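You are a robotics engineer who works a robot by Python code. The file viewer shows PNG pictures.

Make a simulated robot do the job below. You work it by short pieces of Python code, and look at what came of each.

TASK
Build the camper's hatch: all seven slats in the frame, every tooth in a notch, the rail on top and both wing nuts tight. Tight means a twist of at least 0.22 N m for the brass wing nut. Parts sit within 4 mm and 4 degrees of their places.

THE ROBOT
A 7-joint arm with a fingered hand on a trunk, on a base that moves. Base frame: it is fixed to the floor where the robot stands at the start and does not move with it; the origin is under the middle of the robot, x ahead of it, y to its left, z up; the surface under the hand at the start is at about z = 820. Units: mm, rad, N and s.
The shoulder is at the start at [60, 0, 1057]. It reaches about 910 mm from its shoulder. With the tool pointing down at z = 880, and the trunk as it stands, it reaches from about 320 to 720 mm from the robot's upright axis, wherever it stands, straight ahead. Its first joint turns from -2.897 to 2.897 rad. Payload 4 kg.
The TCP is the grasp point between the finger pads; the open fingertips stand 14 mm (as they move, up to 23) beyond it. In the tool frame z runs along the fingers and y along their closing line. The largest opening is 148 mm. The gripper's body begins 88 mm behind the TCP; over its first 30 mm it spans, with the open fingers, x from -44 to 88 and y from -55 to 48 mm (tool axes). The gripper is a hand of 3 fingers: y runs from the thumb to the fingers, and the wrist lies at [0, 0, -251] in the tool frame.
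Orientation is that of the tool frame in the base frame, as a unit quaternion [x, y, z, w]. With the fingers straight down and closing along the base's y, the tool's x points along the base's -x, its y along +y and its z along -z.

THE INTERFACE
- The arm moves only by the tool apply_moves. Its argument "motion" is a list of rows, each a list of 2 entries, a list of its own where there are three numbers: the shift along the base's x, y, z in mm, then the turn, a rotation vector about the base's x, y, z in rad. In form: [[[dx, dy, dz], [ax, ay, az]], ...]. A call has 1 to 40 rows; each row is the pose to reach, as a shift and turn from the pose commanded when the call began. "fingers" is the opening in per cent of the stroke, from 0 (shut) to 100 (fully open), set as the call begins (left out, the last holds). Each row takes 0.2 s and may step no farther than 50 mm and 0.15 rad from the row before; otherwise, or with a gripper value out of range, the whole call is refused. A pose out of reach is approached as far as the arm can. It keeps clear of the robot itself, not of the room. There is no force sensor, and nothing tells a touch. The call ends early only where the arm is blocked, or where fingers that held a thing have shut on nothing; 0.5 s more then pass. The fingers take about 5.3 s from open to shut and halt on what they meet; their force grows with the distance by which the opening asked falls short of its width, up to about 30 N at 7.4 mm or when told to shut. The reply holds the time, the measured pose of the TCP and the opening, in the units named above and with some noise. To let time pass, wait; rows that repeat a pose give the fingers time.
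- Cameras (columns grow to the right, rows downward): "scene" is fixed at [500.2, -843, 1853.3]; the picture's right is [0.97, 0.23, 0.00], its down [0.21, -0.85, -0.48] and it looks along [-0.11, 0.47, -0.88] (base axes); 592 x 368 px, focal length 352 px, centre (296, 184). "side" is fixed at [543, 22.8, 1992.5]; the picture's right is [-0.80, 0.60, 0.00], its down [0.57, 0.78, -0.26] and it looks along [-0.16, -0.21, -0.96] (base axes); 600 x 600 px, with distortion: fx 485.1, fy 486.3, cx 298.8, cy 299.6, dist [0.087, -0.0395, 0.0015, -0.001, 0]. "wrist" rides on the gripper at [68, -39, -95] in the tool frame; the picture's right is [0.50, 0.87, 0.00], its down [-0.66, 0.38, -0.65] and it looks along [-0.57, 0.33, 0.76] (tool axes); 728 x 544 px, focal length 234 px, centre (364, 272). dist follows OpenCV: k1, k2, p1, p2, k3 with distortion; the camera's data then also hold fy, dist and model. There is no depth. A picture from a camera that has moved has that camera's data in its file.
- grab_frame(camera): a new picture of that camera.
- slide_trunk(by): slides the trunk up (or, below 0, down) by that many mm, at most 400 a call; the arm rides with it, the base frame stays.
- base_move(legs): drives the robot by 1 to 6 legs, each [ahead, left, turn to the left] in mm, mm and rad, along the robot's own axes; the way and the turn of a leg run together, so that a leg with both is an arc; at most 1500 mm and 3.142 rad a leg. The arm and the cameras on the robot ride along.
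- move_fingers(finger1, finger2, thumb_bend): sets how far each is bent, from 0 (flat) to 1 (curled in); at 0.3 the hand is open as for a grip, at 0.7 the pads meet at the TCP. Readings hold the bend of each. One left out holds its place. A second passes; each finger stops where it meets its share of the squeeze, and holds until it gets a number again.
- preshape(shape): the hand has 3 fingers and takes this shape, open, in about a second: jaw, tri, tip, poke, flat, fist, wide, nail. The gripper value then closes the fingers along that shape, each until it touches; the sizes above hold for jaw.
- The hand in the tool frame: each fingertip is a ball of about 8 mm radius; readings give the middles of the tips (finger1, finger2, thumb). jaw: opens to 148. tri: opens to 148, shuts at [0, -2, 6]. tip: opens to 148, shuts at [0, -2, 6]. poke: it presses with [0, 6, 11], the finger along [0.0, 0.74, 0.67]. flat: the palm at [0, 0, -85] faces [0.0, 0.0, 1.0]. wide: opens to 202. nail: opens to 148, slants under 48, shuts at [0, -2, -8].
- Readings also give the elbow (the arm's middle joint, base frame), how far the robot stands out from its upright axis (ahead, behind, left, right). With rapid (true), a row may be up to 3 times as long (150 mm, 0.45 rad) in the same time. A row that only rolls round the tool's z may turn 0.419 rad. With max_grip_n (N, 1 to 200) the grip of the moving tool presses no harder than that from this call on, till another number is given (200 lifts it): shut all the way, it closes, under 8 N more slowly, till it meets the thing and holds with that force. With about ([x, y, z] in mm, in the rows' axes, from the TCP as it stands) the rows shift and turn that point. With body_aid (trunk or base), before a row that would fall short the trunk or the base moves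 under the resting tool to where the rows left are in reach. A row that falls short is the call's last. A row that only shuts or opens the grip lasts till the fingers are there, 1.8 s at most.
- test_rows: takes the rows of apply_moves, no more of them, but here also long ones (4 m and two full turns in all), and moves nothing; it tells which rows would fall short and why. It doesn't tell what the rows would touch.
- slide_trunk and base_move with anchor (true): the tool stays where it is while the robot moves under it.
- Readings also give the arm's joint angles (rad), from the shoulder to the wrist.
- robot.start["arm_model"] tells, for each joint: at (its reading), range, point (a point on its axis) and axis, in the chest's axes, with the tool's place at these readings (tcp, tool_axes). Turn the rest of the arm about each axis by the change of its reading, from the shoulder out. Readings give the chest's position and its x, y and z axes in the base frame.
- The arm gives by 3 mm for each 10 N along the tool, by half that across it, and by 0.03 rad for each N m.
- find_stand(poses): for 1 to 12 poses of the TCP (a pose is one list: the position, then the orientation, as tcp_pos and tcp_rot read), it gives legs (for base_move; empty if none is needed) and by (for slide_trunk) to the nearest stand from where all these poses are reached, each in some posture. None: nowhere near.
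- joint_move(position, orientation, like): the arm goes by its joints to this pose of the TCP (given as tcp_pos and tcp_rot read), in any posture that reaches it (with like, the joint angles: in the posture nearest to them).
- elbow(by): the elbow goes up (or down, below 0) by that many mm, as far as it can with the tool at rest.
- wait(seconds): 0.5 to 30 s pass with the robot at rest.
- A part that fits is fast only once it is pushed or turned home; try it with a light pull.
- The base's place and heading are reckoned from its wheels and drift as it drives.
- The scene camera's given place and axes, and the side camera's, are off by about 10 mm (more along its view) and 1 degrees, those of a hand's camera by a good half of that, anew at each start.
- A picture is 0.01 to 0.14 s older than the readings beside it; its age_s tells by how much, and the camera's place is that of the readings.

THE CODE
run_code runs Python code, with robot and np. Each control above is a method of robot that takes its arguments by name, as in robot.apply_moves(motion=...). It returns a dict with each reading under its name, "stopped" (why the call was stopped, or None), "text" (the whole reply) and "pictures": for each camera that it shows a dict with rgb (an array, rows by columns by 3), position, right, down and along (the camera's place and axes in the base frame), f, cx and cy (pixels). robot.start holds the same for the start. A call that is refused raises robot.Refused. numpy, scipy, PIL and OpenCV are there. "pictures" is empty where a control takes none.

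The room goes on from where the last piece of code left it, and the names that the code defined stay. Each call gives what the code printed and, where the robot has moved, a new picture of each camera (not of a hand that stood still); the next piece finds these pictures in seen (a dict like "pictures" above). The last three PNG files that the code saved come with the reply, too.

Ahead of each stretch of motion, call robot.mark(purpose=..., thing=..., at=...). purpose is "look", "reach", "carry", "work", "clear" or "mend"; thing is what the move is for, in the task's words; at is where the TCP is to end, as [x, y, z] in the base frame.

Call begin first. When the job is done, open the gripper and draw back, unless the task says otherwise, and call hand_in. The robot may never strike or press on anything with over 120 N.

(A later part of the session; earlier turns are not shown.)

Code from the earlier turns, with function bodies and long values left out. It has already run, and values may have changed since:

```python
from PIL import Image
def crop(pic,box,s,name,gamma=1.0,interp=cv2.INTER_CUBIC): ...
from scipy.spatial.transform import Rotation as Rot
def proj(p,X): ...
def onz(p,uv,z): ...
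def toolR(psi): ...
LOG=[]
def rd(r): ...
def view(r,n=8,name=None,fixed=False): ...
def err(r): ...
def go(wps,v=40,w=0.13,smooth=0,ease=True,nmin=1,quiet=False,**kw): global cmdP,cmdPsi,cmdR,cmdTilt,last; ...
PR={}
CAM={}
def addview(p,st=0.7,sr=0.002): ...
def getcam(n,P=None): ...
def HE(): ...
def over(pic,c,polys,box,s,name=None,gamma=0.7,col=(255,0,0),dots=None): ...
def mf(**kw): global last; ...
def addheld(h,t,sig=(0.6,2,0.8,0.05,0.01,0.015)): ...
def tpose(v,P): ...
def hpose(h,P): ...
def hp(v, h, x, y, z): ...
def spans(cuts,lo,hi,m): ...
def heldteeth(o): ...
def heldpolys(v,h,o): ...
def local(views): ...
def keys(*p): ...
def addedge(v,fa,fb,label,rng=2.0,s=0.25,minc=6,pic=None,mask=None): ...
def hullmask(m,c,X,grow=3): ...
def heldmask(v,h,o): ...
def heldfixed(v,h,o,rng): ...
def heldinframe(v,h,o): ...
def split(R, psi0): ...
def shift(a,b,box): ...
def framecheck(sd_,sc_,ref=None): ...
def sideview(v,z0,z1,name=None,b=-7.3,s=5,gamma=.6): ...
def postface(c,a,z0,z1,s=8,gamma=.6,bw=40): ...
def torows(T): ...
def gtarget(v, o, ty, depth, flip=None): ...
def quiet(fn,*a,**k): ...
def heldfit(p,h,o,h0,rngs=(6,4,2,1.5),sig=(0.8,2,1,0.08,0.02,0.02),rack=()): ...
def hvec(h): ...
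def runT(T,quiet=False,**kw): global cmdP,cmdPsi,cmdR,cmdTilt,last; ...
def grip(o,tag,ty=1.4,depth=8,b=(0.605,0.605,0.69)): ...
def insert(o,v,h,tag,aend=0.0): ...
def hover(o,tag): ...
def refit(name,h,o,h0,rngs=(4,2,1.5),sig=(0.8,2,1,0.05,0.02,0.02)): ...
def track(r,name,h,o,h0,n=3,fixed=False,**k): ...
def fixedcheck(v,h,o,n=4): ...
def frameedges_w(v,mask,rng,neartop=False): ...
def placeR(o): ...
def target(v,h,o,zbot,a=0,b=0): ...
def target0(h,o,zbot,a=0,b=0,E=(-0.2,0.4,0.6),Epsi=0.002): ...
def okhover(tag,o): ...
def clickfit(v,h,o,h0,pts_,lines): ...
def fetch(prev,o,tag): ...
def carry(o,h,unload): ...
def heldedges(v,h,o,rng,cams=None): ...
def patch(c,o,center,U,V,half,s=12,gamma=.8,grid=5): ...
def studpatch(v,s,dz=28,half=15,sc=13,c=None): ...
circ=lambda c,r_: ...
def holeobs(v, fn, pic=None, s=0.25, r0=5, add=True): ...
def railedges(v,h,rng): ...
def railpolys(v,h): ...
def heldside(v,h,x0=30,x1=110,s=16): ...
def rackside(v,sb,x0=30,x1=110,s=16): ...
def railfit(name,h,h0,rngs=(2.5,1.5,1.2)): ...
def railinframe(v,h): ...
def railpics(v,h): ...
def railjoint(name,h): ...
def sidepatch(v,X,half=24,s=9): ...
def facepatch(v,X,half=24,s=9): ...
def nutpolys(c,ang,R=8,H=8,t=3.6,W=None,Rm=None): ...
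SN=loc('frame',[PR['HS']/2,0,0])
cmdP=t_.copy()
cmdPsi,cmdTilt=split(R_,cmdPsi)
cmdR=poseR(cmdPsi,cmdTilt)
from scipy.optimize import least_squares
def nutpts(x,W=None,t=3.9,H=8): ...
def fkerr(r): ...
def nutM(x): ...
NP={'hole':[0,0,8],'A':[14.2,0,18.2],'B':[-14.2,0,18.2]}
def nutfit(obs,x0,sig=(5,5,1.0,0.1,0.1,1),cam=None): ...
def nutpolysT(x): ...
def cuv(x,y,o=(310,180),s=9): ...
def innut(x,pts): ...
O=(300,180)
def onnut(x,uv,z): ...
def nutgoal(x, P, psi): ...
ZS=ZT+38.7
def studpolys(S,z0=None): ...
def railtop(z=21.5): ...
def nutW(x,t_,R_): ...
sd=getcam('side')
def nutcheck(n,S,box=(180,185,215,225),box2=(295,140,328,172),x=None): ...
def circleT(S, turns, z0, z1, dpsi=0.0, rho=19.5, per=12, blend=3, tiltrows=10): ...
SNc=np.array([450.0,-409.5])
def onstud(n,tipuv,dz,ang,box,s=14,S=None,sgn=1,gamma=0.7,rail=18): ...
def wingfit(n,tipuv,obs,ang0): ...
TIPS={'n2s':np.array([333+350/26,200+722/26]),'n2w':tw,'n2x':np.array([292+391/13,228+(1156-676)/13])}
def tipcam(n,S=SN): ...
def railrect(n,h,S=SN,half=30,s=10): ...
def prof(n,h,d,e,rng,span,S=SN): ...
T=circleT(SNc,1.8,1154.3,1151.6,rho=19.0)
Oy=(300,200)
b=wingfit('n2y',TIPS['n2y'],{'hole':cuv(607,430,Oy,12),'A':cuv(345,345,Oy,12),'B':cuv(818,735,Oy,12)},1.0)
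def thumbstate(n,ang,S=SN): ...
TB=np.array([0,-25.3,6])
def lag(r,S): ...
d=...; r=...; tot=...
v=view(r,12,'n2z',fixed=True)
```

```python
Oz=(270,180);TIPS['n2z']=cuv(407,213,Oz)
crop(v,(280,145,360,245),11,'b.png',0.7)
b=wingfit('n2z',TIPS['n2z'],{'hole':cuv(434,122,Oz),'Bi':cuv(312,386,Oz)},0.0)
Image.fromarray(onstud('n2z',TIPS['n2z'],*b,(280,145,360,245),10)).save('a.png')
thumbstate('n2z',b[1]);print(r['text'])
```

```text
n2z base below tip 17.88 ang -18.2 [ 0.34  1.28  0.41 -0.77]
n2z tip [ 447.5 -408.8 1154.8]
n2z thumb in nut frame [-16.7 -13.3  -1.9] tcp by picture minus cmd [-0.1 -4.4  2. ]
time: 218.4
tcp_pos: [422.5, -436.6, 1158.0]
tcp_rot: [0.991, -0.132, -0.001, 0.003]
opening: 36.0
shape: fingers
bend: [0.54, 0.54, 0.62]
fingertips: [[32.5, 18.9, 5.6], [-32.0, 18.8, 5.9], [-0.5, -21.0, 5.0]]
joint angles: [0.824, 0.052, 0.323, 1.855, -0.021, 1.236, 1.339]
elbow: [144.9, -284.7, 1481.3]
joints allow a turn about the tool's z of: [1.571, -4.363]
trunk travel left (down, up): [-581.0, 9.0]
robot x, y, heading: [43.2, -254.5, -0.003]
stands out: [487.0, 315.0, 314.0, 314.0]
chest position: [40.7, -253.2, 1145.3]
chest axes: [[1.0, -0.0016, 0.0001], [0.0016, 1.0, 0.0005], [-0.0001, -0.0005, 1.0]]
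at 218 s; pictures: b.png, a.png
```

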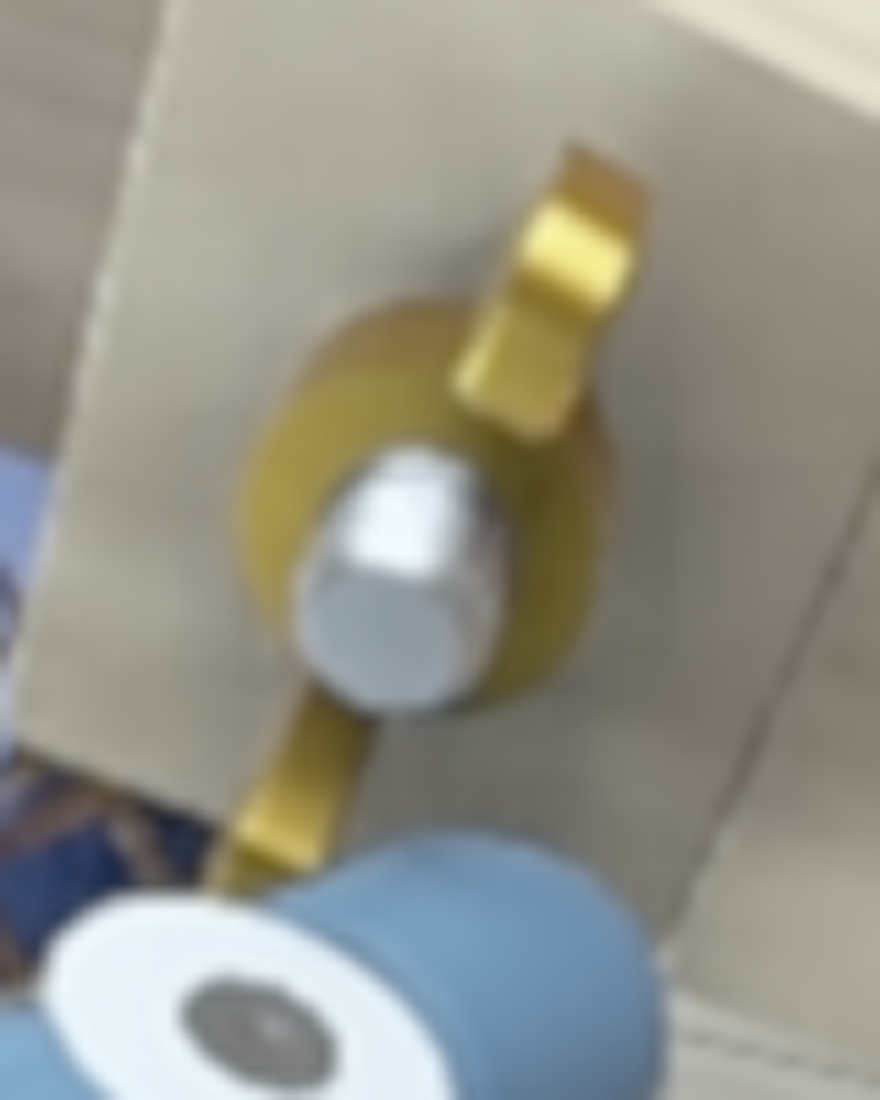

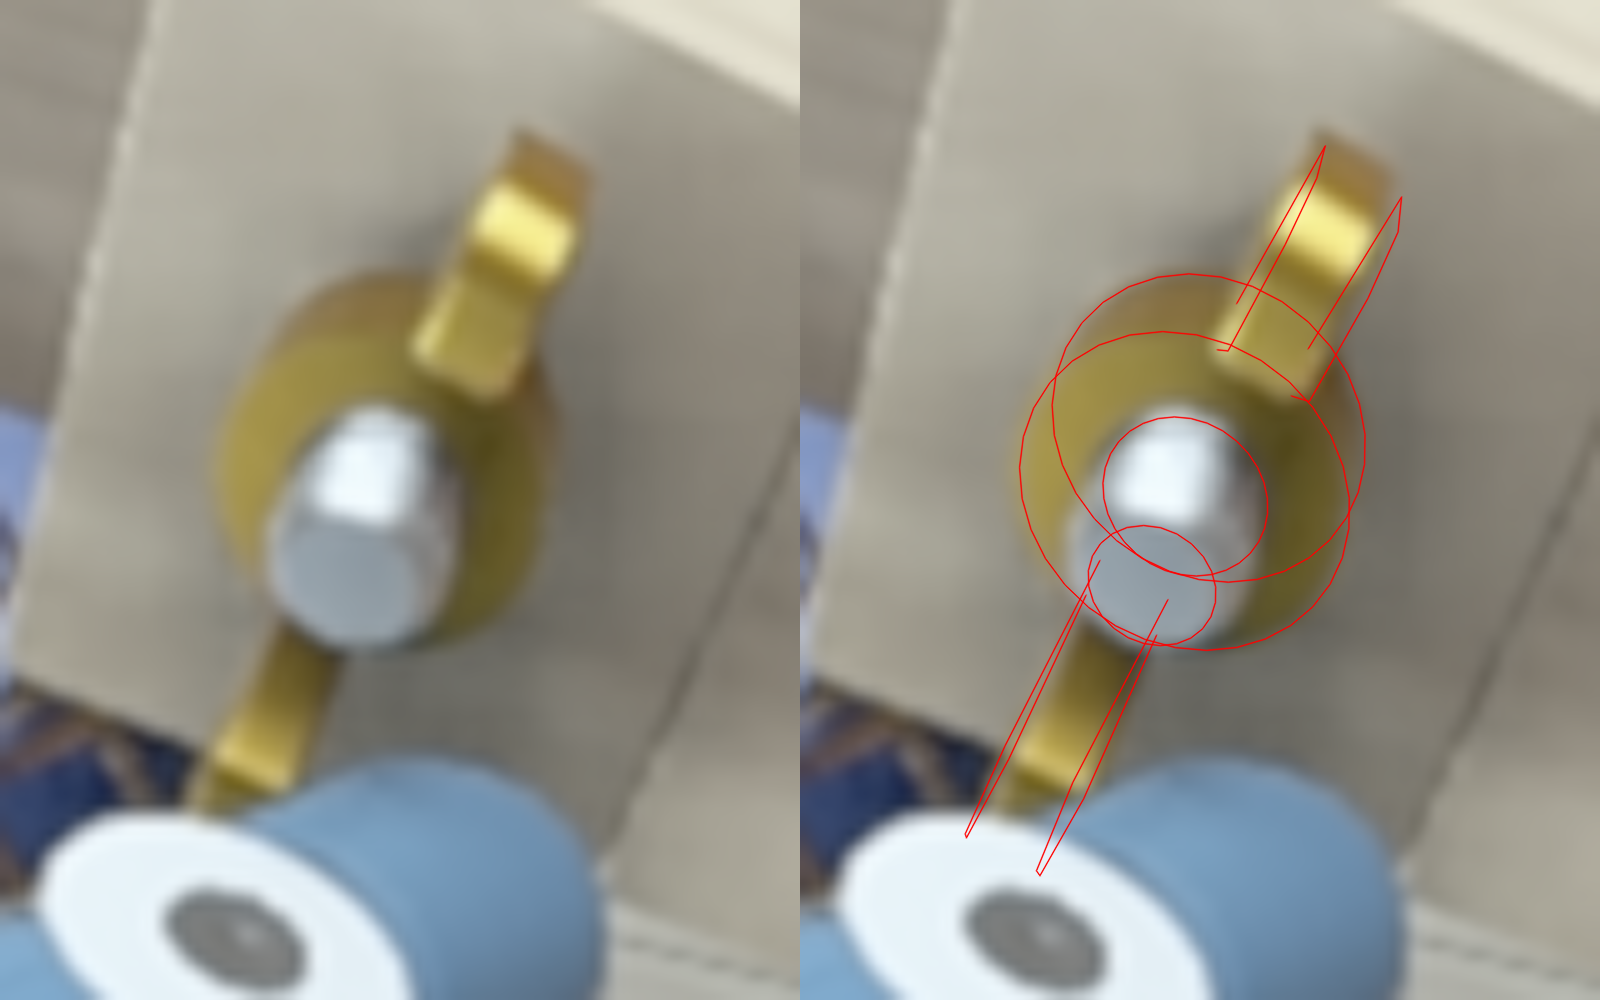

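```python
TIPS['n2z']=np.array([280+358/10,145+583/10])
bz=wingfit('n2z',TIPS['n2z'],{'hole':[280+38.3,145+49.3],'Ai':[280+45.7,145+37.9],'Bi':[280+24.9,145+77.6]},0.0)
r=go([(cmdP+3.8*np.array([0.26,0.97,0]),None)],nmin=2,ease=False,quiet=True);lag(r,SNc)
v=view(r,12,'n2zz',fixed=True);addview(v);print(fkerr(r),err(r),r['fingertips'])
crop(v,(280,145,360,245),10,'b.png',0.7)
```

```text
n2z base below tip 17.5 ang -17.0 [ 0.68  0.5   0.51  0.62  1.03 -0.17]
t 219.1 a 167.0 arm lag 3.5 rad 1.3 z 1.1 | thumb lag 6.5 rad 0.5 z 2.3 | rot [-0.0057  0.0028 -0.0064]
[-2.5 -3.1  1.7] (array([-2.2, -3.2,  0.5]), array([-0.0057,  0.0028, -0.0064])) [[32.5, 18.9, 5.6], [-32.0, 18.8, 5.9], [-0.3, -18.8, 3.7]]
at 219 s; pictures: scene, wrist, side, b.png
```

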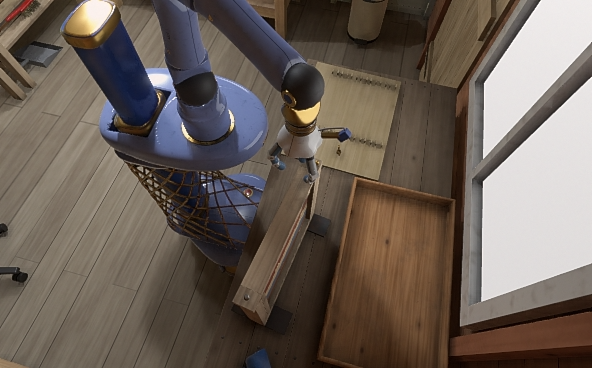

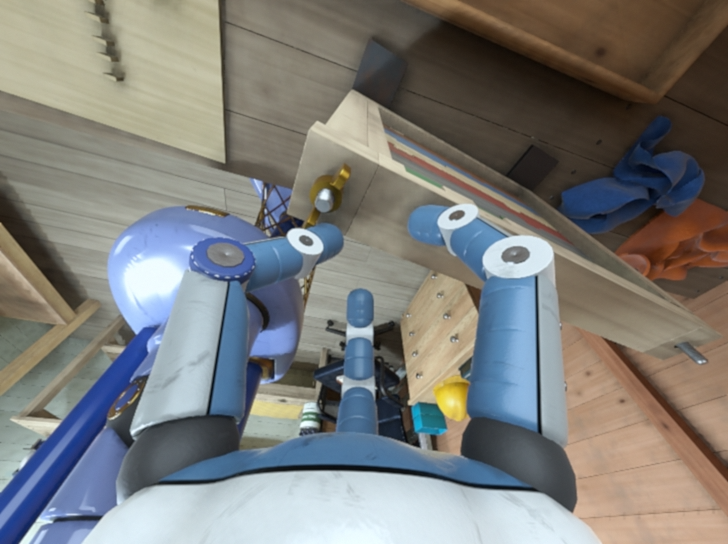

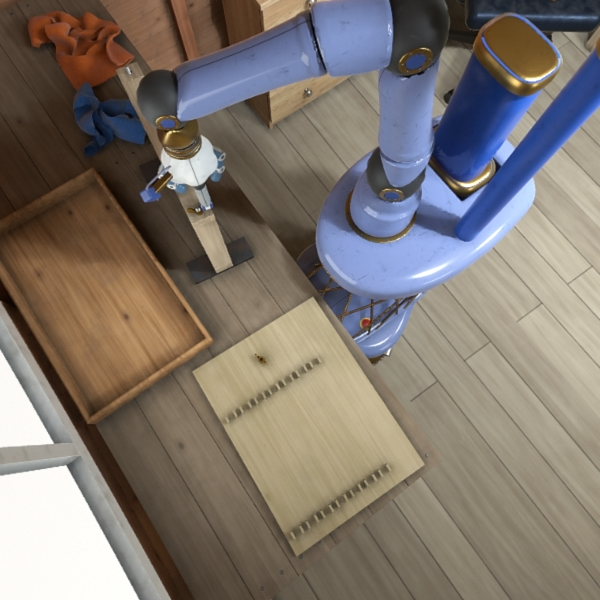

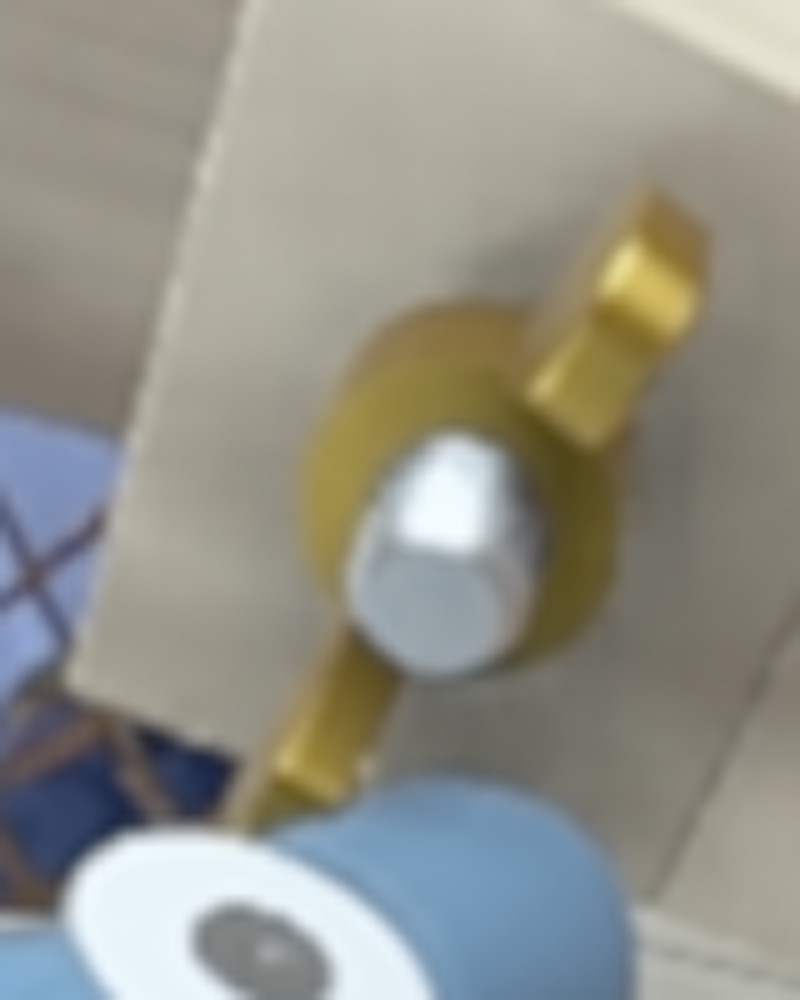

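```python
TIPS['n2zz']=np.array([280+42.9,145+61.3])
bzz=wingfit('n2zz',TIPS['n2zz'],{'hole':[280+46.0,145+52.0],'Ai':[280+56.3,145+42.3],'Bi':[280+30.8,145+78.4]},0.0)
thumbstate('n2zz',bzz[1])
robot.mark(purpose='work',thing='wing nut',at=[459.4,-439.2,1154.3])
dn=np.array([-0.259,-0.966,0])
r=go([(cmdP+12*dn+[0,0,5],None),(cmdP+17*dn+[6,0,19],None),([459.4,-439.2,1175],None),([459.4,-439.2,1154.3],None)],v=14,smooth=7,fingers=39)
v=view(r,12,'n2p',fixed=False);addview(v);print(fkerr(r))
crop(v,(270,200,370,300),10,'a.png',0.7)
```

```text
n2zz base below tip 18.27 ang -22.7 [-0.14 -0.1  -0.05  0.06  0.   -0.01]
n2zz thumb in nut frame [-16.9 -13.5  -2.1] tcp by picture minus cmd [-1.5 -4.4  0.5]
8 rows t 221.0 tcp [458.0, -439.8, 1153.3] err [-1.4 -0.6 -1. ] [-0.0017  0.0022 -0.0025] open 57.2 tips [[32.5, 18.9, 5.6], [-32.0, 18.8, 5.9], [-0.6, -37.5, 5.5]] q [0.852, 0.159, 0.421, 1.749, -0.072, 1.25, 1.417] elbow [170.7, -306.8, 1473.3] chest [40.9, -252.7, 1145.5]
[-1.3 -0.1 -0.3]
at 221 s; pictures: scene, wrist, side, a.png
```

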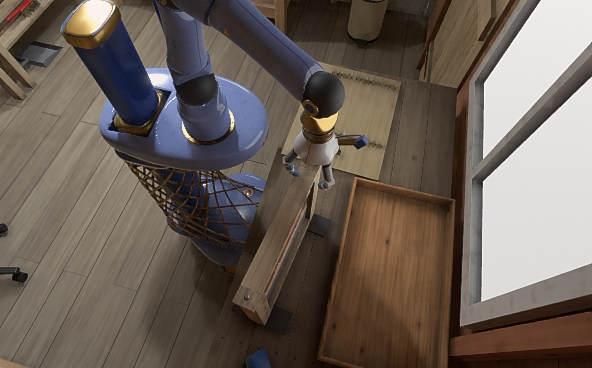

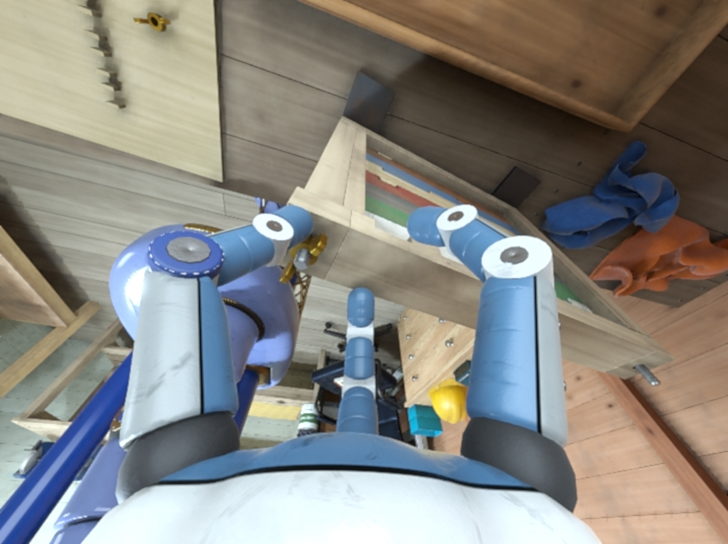

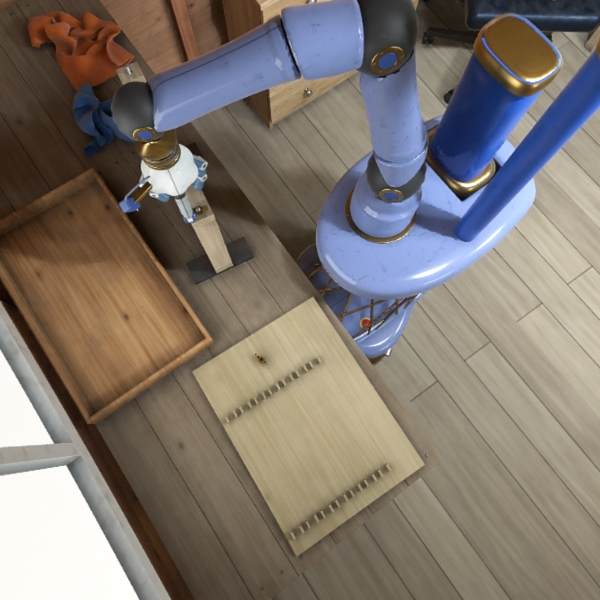

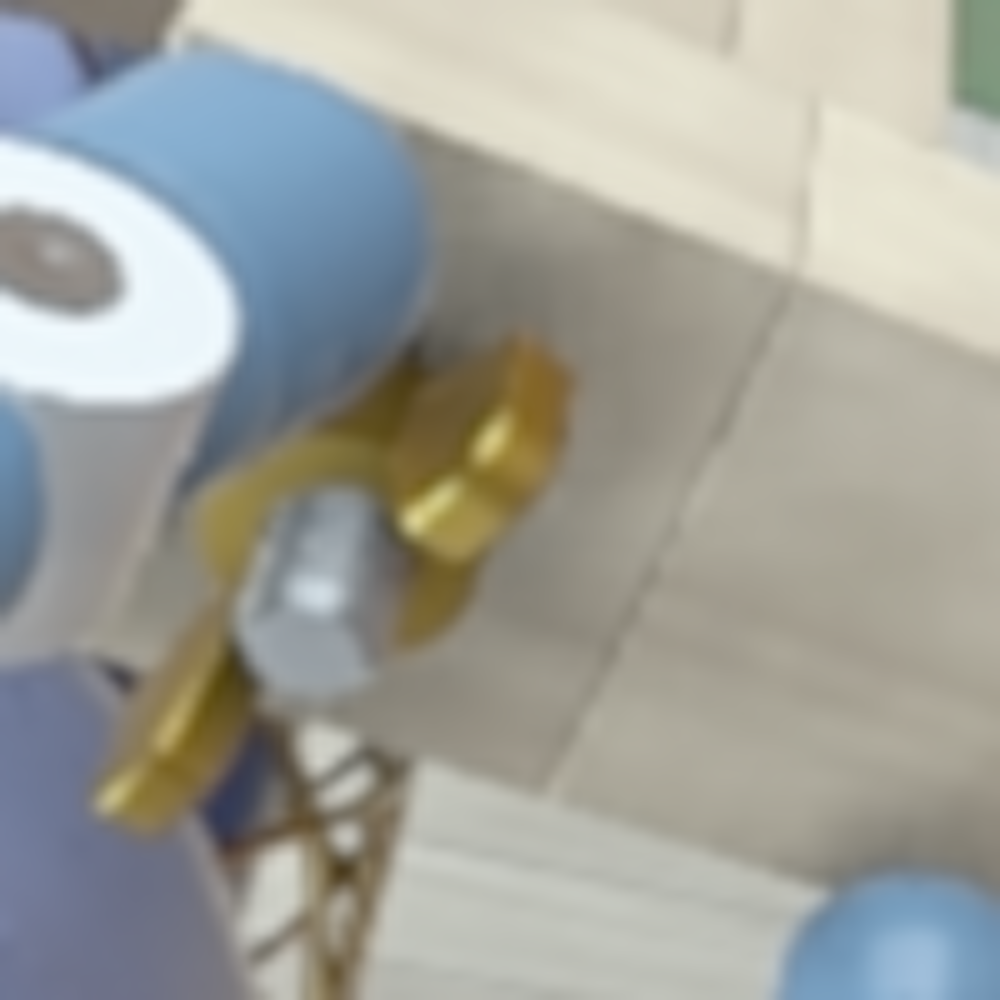

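```python
Op=(270,200);TIPS['n2p']=cuv(308,655,Op,10)
bp=wingfit('n2p',TIPS['n2p'],{'hole':cuv(335,543,Op,10),'Ai':cuv(432,545,Op,10),'A':cuv(452,517,Op,10),'B':cuv(150,795,Op,10)},-0.4)
thumbstate('n2p',bp[1]);print(r['chest axes'])
r=mf(thumb_bend=0.69)
v=view(r,12,'n2q',fixed=False);addview(v);print(fkerr(r),r['chest axes'],r['joint angles'])
crop(v,(270,200,370,300),10,'a.png',0.7)
```

```text
n2p base below tip 17.43 ang -29.5 [ 0.9   0.6  -0.29  0.31  1.6  -0.53  0.84  0.62]
n2p thumb in nut frame [13.4 14.6 -7.1] tcp by picture minus cmd [-0.1 -1.  -1. ]
[[1.0, -0.0014, -0.0001], [0.0014, 1.0, 0.0001], [0.0001, -0.0001, 1.0]]
t 222.0 tcp [459.3, -433.7, 1157.2] err [-0.1  5.5  2.9] [ 0.0094 -0.0053  0.0018] open 36.4 bend [0.54, 0.55, 0.68] tips [[32.5, 18.9, 5.6], [-32.0, 18.8, 5.9], [-0.3, -21.6, 11.4]] 
[0.8 7.3 4.2] [[1.0, -0.0006, -0.0001], [0.0006, 1.0, -0.0017], [0.0001, 0.0017, 1.0]] [0.853, 0.154, 0.424, 1.745, -0.052, 1.255, 1.41]
at 222 s; pictures: scene, wrist, side, a.png
```

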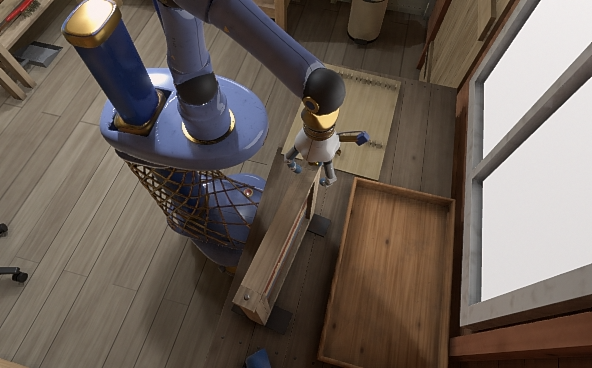

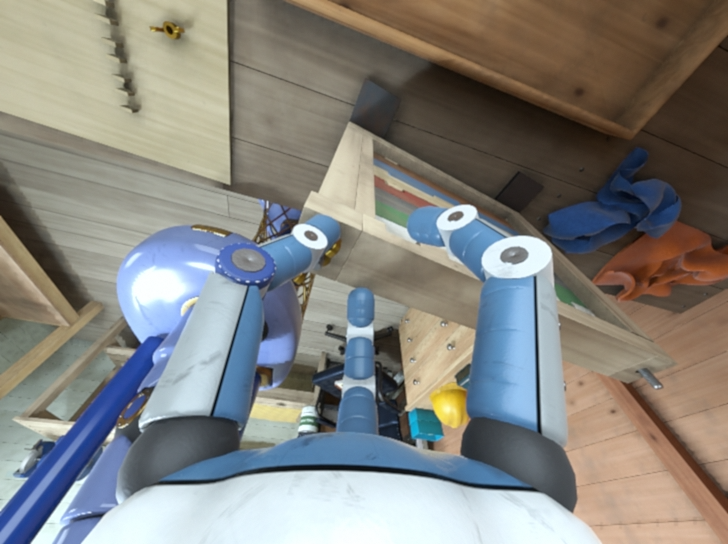

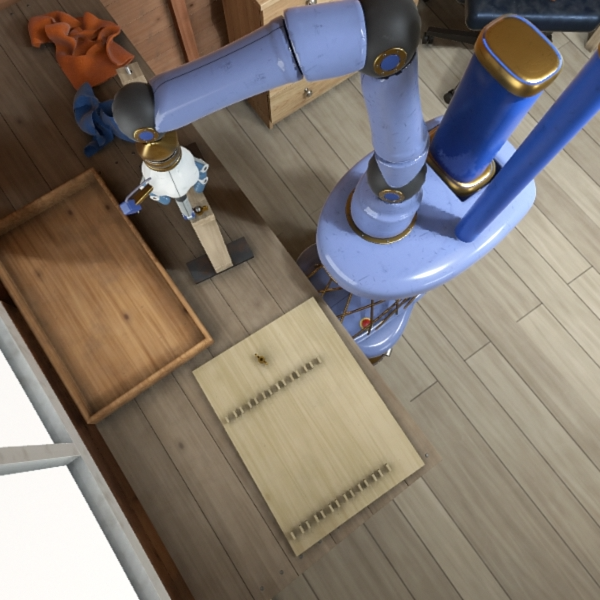

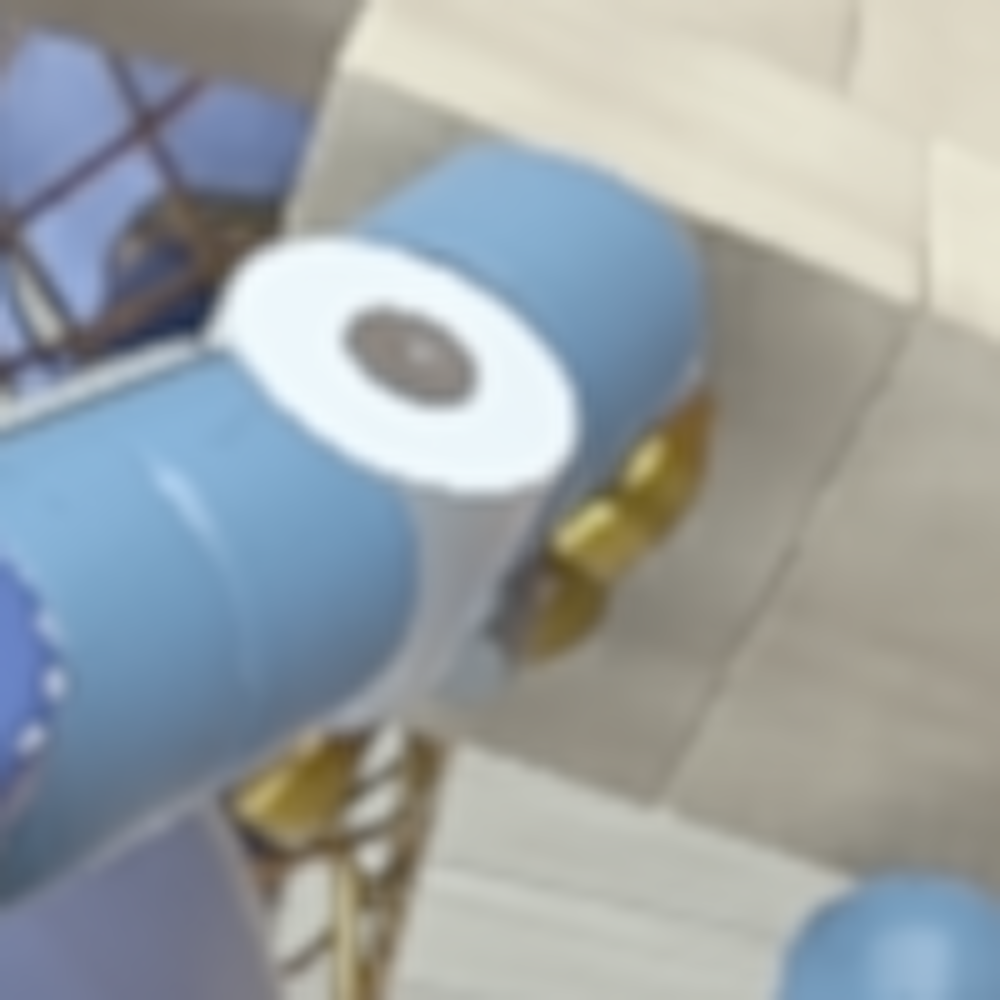

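```python
def freefit(n,obs,ang0,z=None):
    c=getcam(n);z=z or ZS-18
    def f(x):
        M=Rot.from_rotvec([0,0,x[2]]).as_matrix()
        return np.concatenate([proj(c,M@np.array(NP[k])+[x[0],x[1],z])[0]-uv for k,uv in obs.items()])
    s=least_squares(f,[c['position'][0],c['position'][1],ang0]);x=s.x
    t_,R_=tpose(n,PR);M=Rot.from_rotvec([0,0,x[2]]).as_matrix()
    print(n,x[:2].round(1),'ang',np.degrees(x[2]).round(1),s.fun.round(2),'thumb',((t_+R_@np.array(CAM[n]['r']['fingertips'][2])-[x[0],x[1],z])@M).round(1));return x
NP['Bo']=[-16.8,0,18.2]
xp=freefit('n2p',{'Ai':cuv(432,547,Op,10),'Bo':cuv(125,822,Op,10)},-0.5)
xq=freefit('n2q',{'Ai':cuv(579,569,Op,10),'Bo':cuv(262,825,Op,10)},-0.5)
Image.fromarray(np.hstack([over(CAM[n],getcam(n),nutpolys(np.r_[x[:2],ZS-18],x[2],t=3.9),(270,210,355,295),10) for n,x in(('n2p',xp),('n2q',xq))])).save('a.png')
for n in('n2x','n2y','n2z','n2zz','n2p','n2q'): print(n,CAM[n]['r']['chest axes'],CAM[n]['r']['chest position'],CAM[n]['r']['joint angles'])
for l in LOG[-8:]: print(l[3]['time'],l[3]['chest axes'][1],l[3]['chest axes'][0])
```

```text
n2p [ 447.8 -409.4] ang -30.7 [-0.18  0.24  0.2  -0.32] thumb [13.6 15.  10.9]
n2q [ 446.5 -410.6] ang -31.8 [-0.2   0.25  0.22 -0.33] thumb [16.4  7.8  9.2]
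n2x [[1.0, -0.0013, 0.0001], [0.0013, 1.0, -0.0003], [-0.0001, 0.0003, 1.0]] [40.9, -253.4, 1145.2] [0.803, 0.147, 0.391, 1.74, -0.061, 1.269, 1.431]
n2y [[1.0, -0.0013, 0.0002], [0.0013, 1.0, 0.0001], [-0.0002, -0.0001, 1.0]] [40.6, -253.7, 1145.2] [0.791, 0.077, 0.367, 1.824, -0.033, 1.246, 1.415]
n2z [[1.0, -0.0016, 0.0001], [0.0016, 1.0, 0.0005], [-0.0001, -0.0005, 1.0]] [40.7, -253.2, 1145.3] [0.824, 0.052, 0.323, 1.855, -0.021, 1.236, 1.339]
n2zz [[1.0, -0.0015, 0.0002], [0.0015, 1.0, 0.0007], [-0.0002, -0.0007, 1.0]] [40.6, -253.3, 1145.4] [0.819, 0.047, 0.326, 1.861, -0.019, 1.236, 1.346]
n2p [[1.0, -0.0014, -0.0001], [0.0014, 1.0, 0.0001], [0.0001, -0.0001, 1.0]] [40.9, -252.7, 1145.5] [0.852, 0.159, 0.421, 1.749, -0.072, 1.25, 1.417]
n2q [[1.0, -0.0006, -0.0001], [0.0006, 1.0, -0.0017], [0.0001, 0.0017, 1.0]] [40.6, -250.6, 1146.5] [0.853, 0.154, 0.424, 1.745, -0.052, 1.255, 1.41]
213.9 [0.0013, 1.0, 0.0001] [1.0, -0.0013, 0.0002]
215.5 [0.0013, 1.0, -0.0002] [1.0, -0.0013, -0.0002]
216.2 [0.0014, 1.0, -0.0002] [1.0, -0.0014, -0.0002]
216.9 [0.0015, 1.0, 0.0001] [1.0, -0.0015, -0.0002]
217.6 [0.0016, 1.0, 0.0001] [1.0, -0.0016, 0.0]
218.4 [0.0016, 1.0, 0.0005] [1.0, -0.0016, 0.0001]
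219.1 [0.0015, 1.0, 0.0007] [1.0, -0.0015, 0.0002]
221.0 [0.0014, 1.0, 0.0001] [1.0, -0.0014, -0.0001]
at 222 s; pictures: a.png
```

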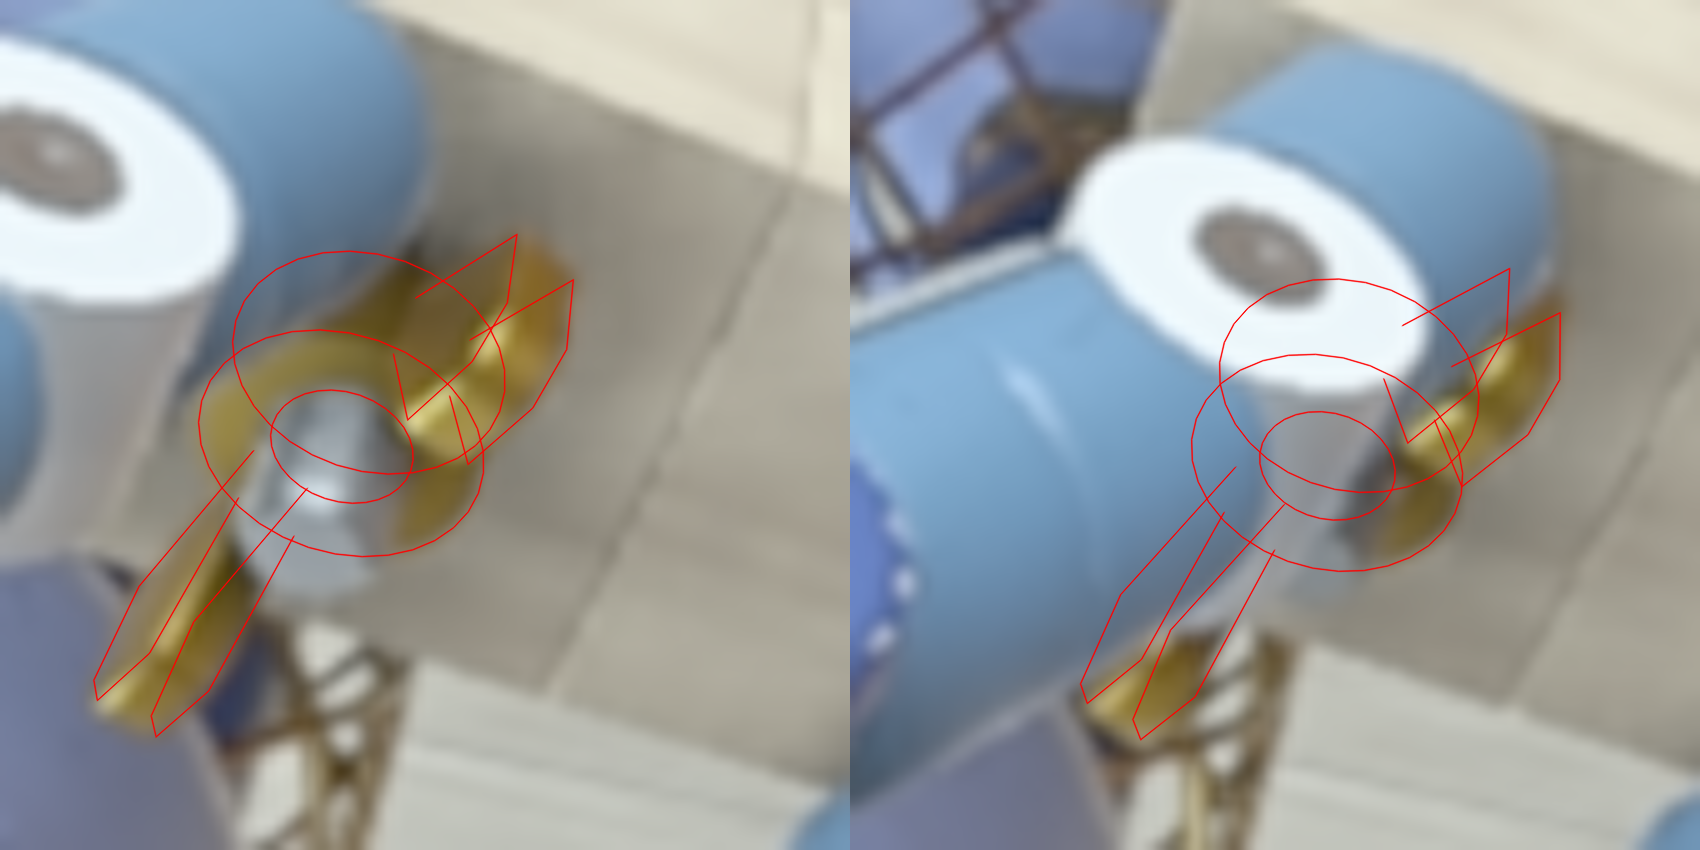

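```python
r=go([(cmdP+2.5*dn+[0,0,5.5],None)],nmin=3,ease=False)
v=view(r,12,'n2r',fixed=True);addview(v);print(fkerr(r),r['chest axes'],r['bend'])
crop(v,(270,200,370,300),10,'a.png',0.7)
```

```text
3 rows t 222.9 tcp [459.7, -436.7, 1159.6] err [ 0.9  4.9 -0.2] [ 0.0059 -0.0008 -0.0002] open 37.7 tips [[32.5, 18.9, 5.6], [-32.0, 18.8, 5.9], [0.3, -23.5, 11.6]] q [0.853, 0.154, 0.421, 1.737, -0.058, 1.264, 1.407] elbow [166.5, -310.1, 1474.2] chest [42.3, -251.9, 1145.7]
[2.1 5.5 0.1] [[1.0, -0.0014, -0.0007], [0.0014, 1.0, -0.0014], [0.0007, 0.0014, 1.0]] [0.54, 0.55, 0.68]
at 223 s; pictures: scene, wrist, side, a.png
```

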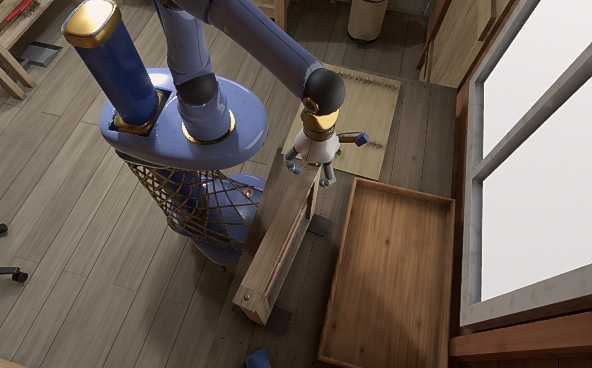

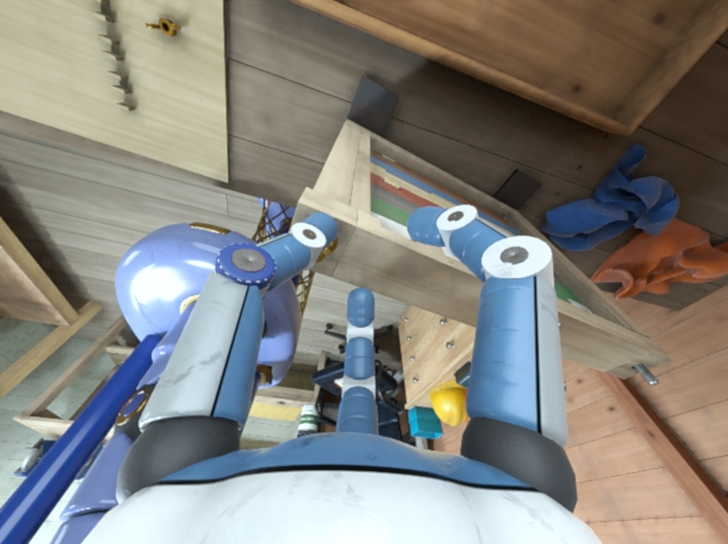

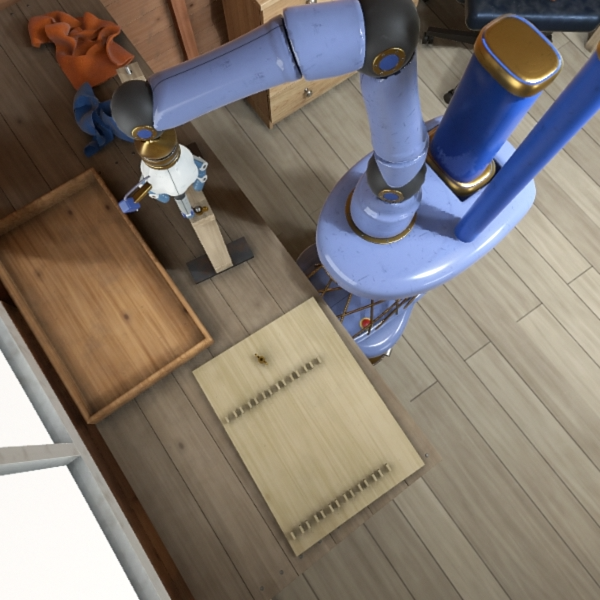

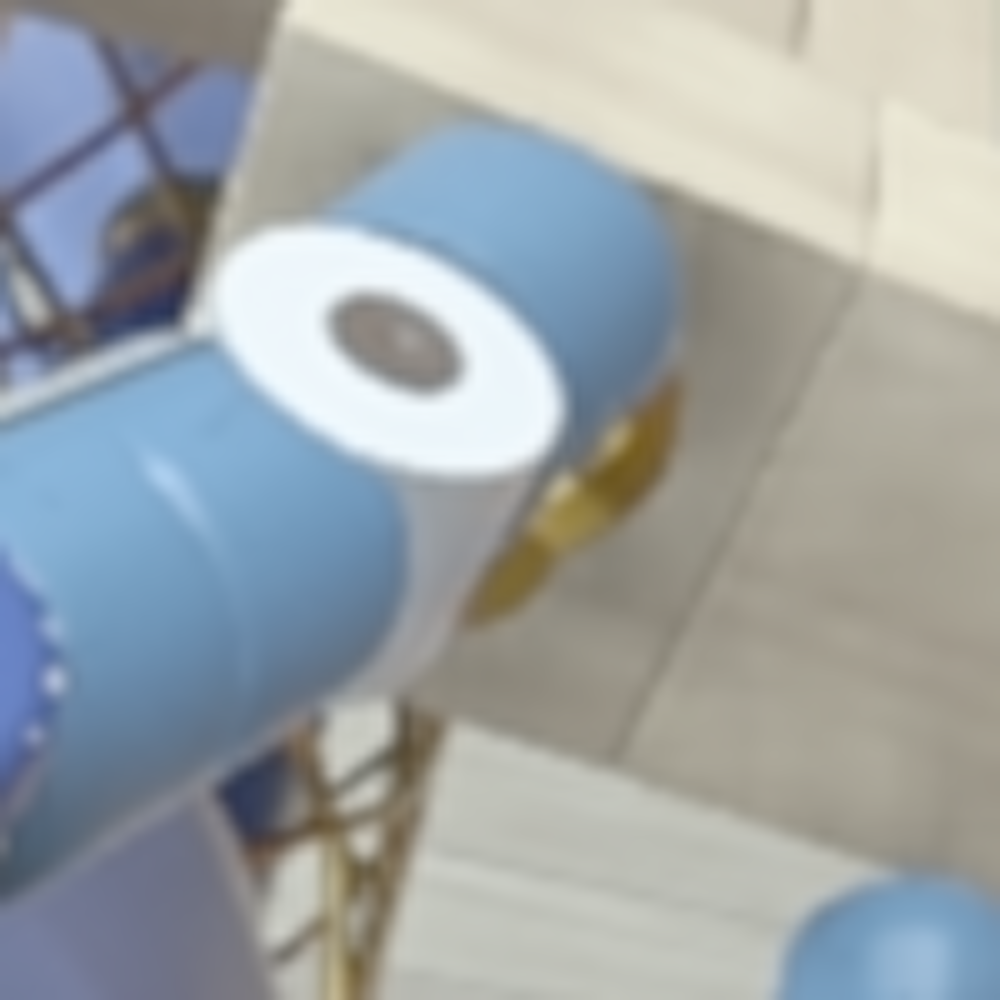

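```python
x1=freefit('n2l',{'hole':cuv(749,88,O),'A':cuv(997,133,O),'B':cuv(523,172,O)},1.7,z=828.9)
x1=freefit('n2m',{'hole':cuv(861,91,O),'A':cuv(1022,179,O),'B':cuv(712,82,O)},1.7,z=828.9)
Image.fromarray(np.hstack([over(v['SD'],sd,nutpolys(np.r_[x1[:2],828.9],x1[2],t=3.9),(248,345,273,370),24),over(v['SD'],sd,nutpolys(np.r_[SN[:2],ZS-18],np.radians(-36),t=3.9),(186,197,211,222),24)])).save('a.png')
```

```text
n2l [ 509.5 -158.7] ang 104.6 [ 0.08 -0.05 -0.07  0.02 -0.01  0.02] thumb [-34.8  -9.6  36.7]
n2m [ 508.9 -159.5] ang 105.1 [-0.19 -0.39 -0.1   0.11  0.28  0.25] thumb [-47.9  -6.1  91. ]
at 223 s; pictures: a.png
```

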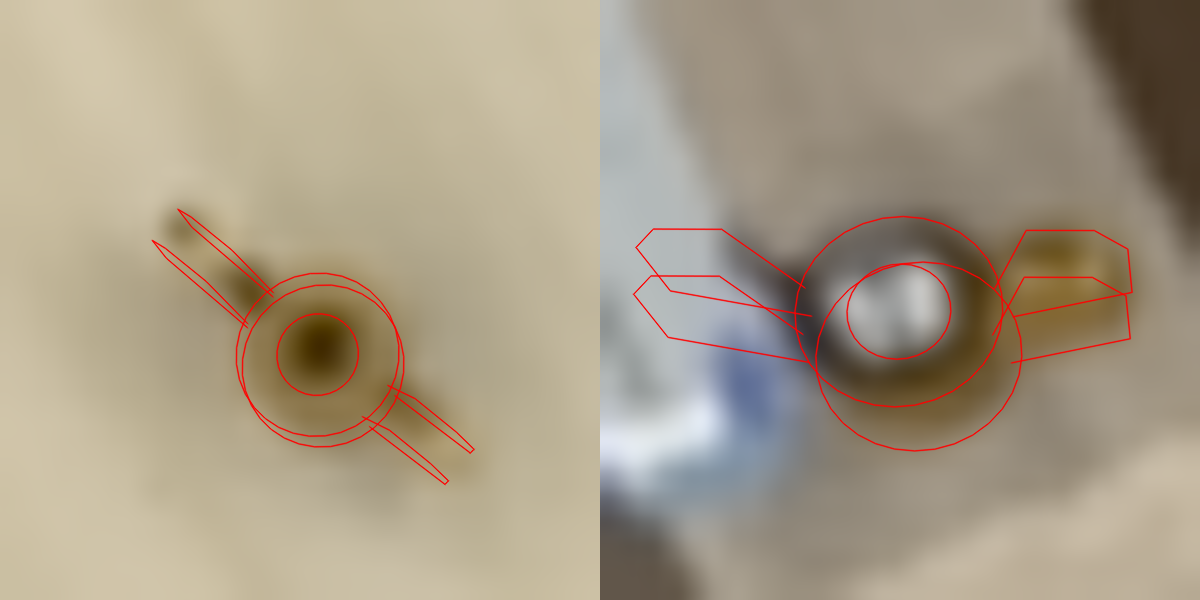

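```python
N1=np.array([509.3,-159.3,828.8]);psiN=np.radians(14.8)-np.pi/6+0.22-np.pi
G=N1-toolR(psiN).apply([-6.3,-7.0,18.1])+[0.6,0.4,-0.8];print(G)
robot.mark(purpose='clear',thing='wing nut',at=[464,-428,1195])
r=go([(cmdP+[4,8.5,1],None),([464,-428,1195],None)],v=22,smooth=6,fingers=23,max_grip_n=12)
v0=view(r,12,'n2c',fixed=True);addview(v0)
robot.mark(purpose='reach',thing='wing nut',at=G.round(1).tolist())
r=go([([485,-320,1200],cmdPsi+0.05),([G[0],G[1]-30,1080],psiN),([G[0],G[1],940],psiN),([G[0],G[1],870],psiN)],v=42,smooth=60)
v=view(r,12,'n3h',fixed=True);addview(v);print(fkerr(r))
crop(v,(300,170,430,300),8,'a.png',0.8);crop(v0,(270,160,400,290),8,'b.png',0.8)
```

```text
[ 515.87661791 -166.17805183  846.1       ]
4 rows t 224.0 tcp [463.5, -427.7, 1195.8] err [-0.5  0.3  0.8] [-0.0022 -0.0017 -0.0025] open 35.1 tips [[22.0, 11.9, 5.4], [-21.8, 12.1, 5.8], [0.5, -24.5, 6.2]] q [0.829, 0.134, 0.422, 1.649, -0.058, 1.367, 1.431] elbow [161.6, -300.1, 1472.1] chest [42.0, -253.4, 1145.4]
14 rows t 227.2 tcp [514.9, -167.7, 871.5] err [-1.  -1.5  1.5] [-0.     -0.002  -0.0027] open 34.7 tips [[22.0, 11.9, 5.4], [-21.8, 12.1, 5.8], [0.5, -24.5, 6.2]] q [0.14, 0.71, 0.422, 1.983, -0.531, 0.557, 2.264] elbow [345.7, -271.8, 1381.2] chest [41.9, -253.4, 1145.7]
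[-0.6 -2.6  1. ]
at 227 s; pictures: scene, wrist, side, a.png, b.png
```

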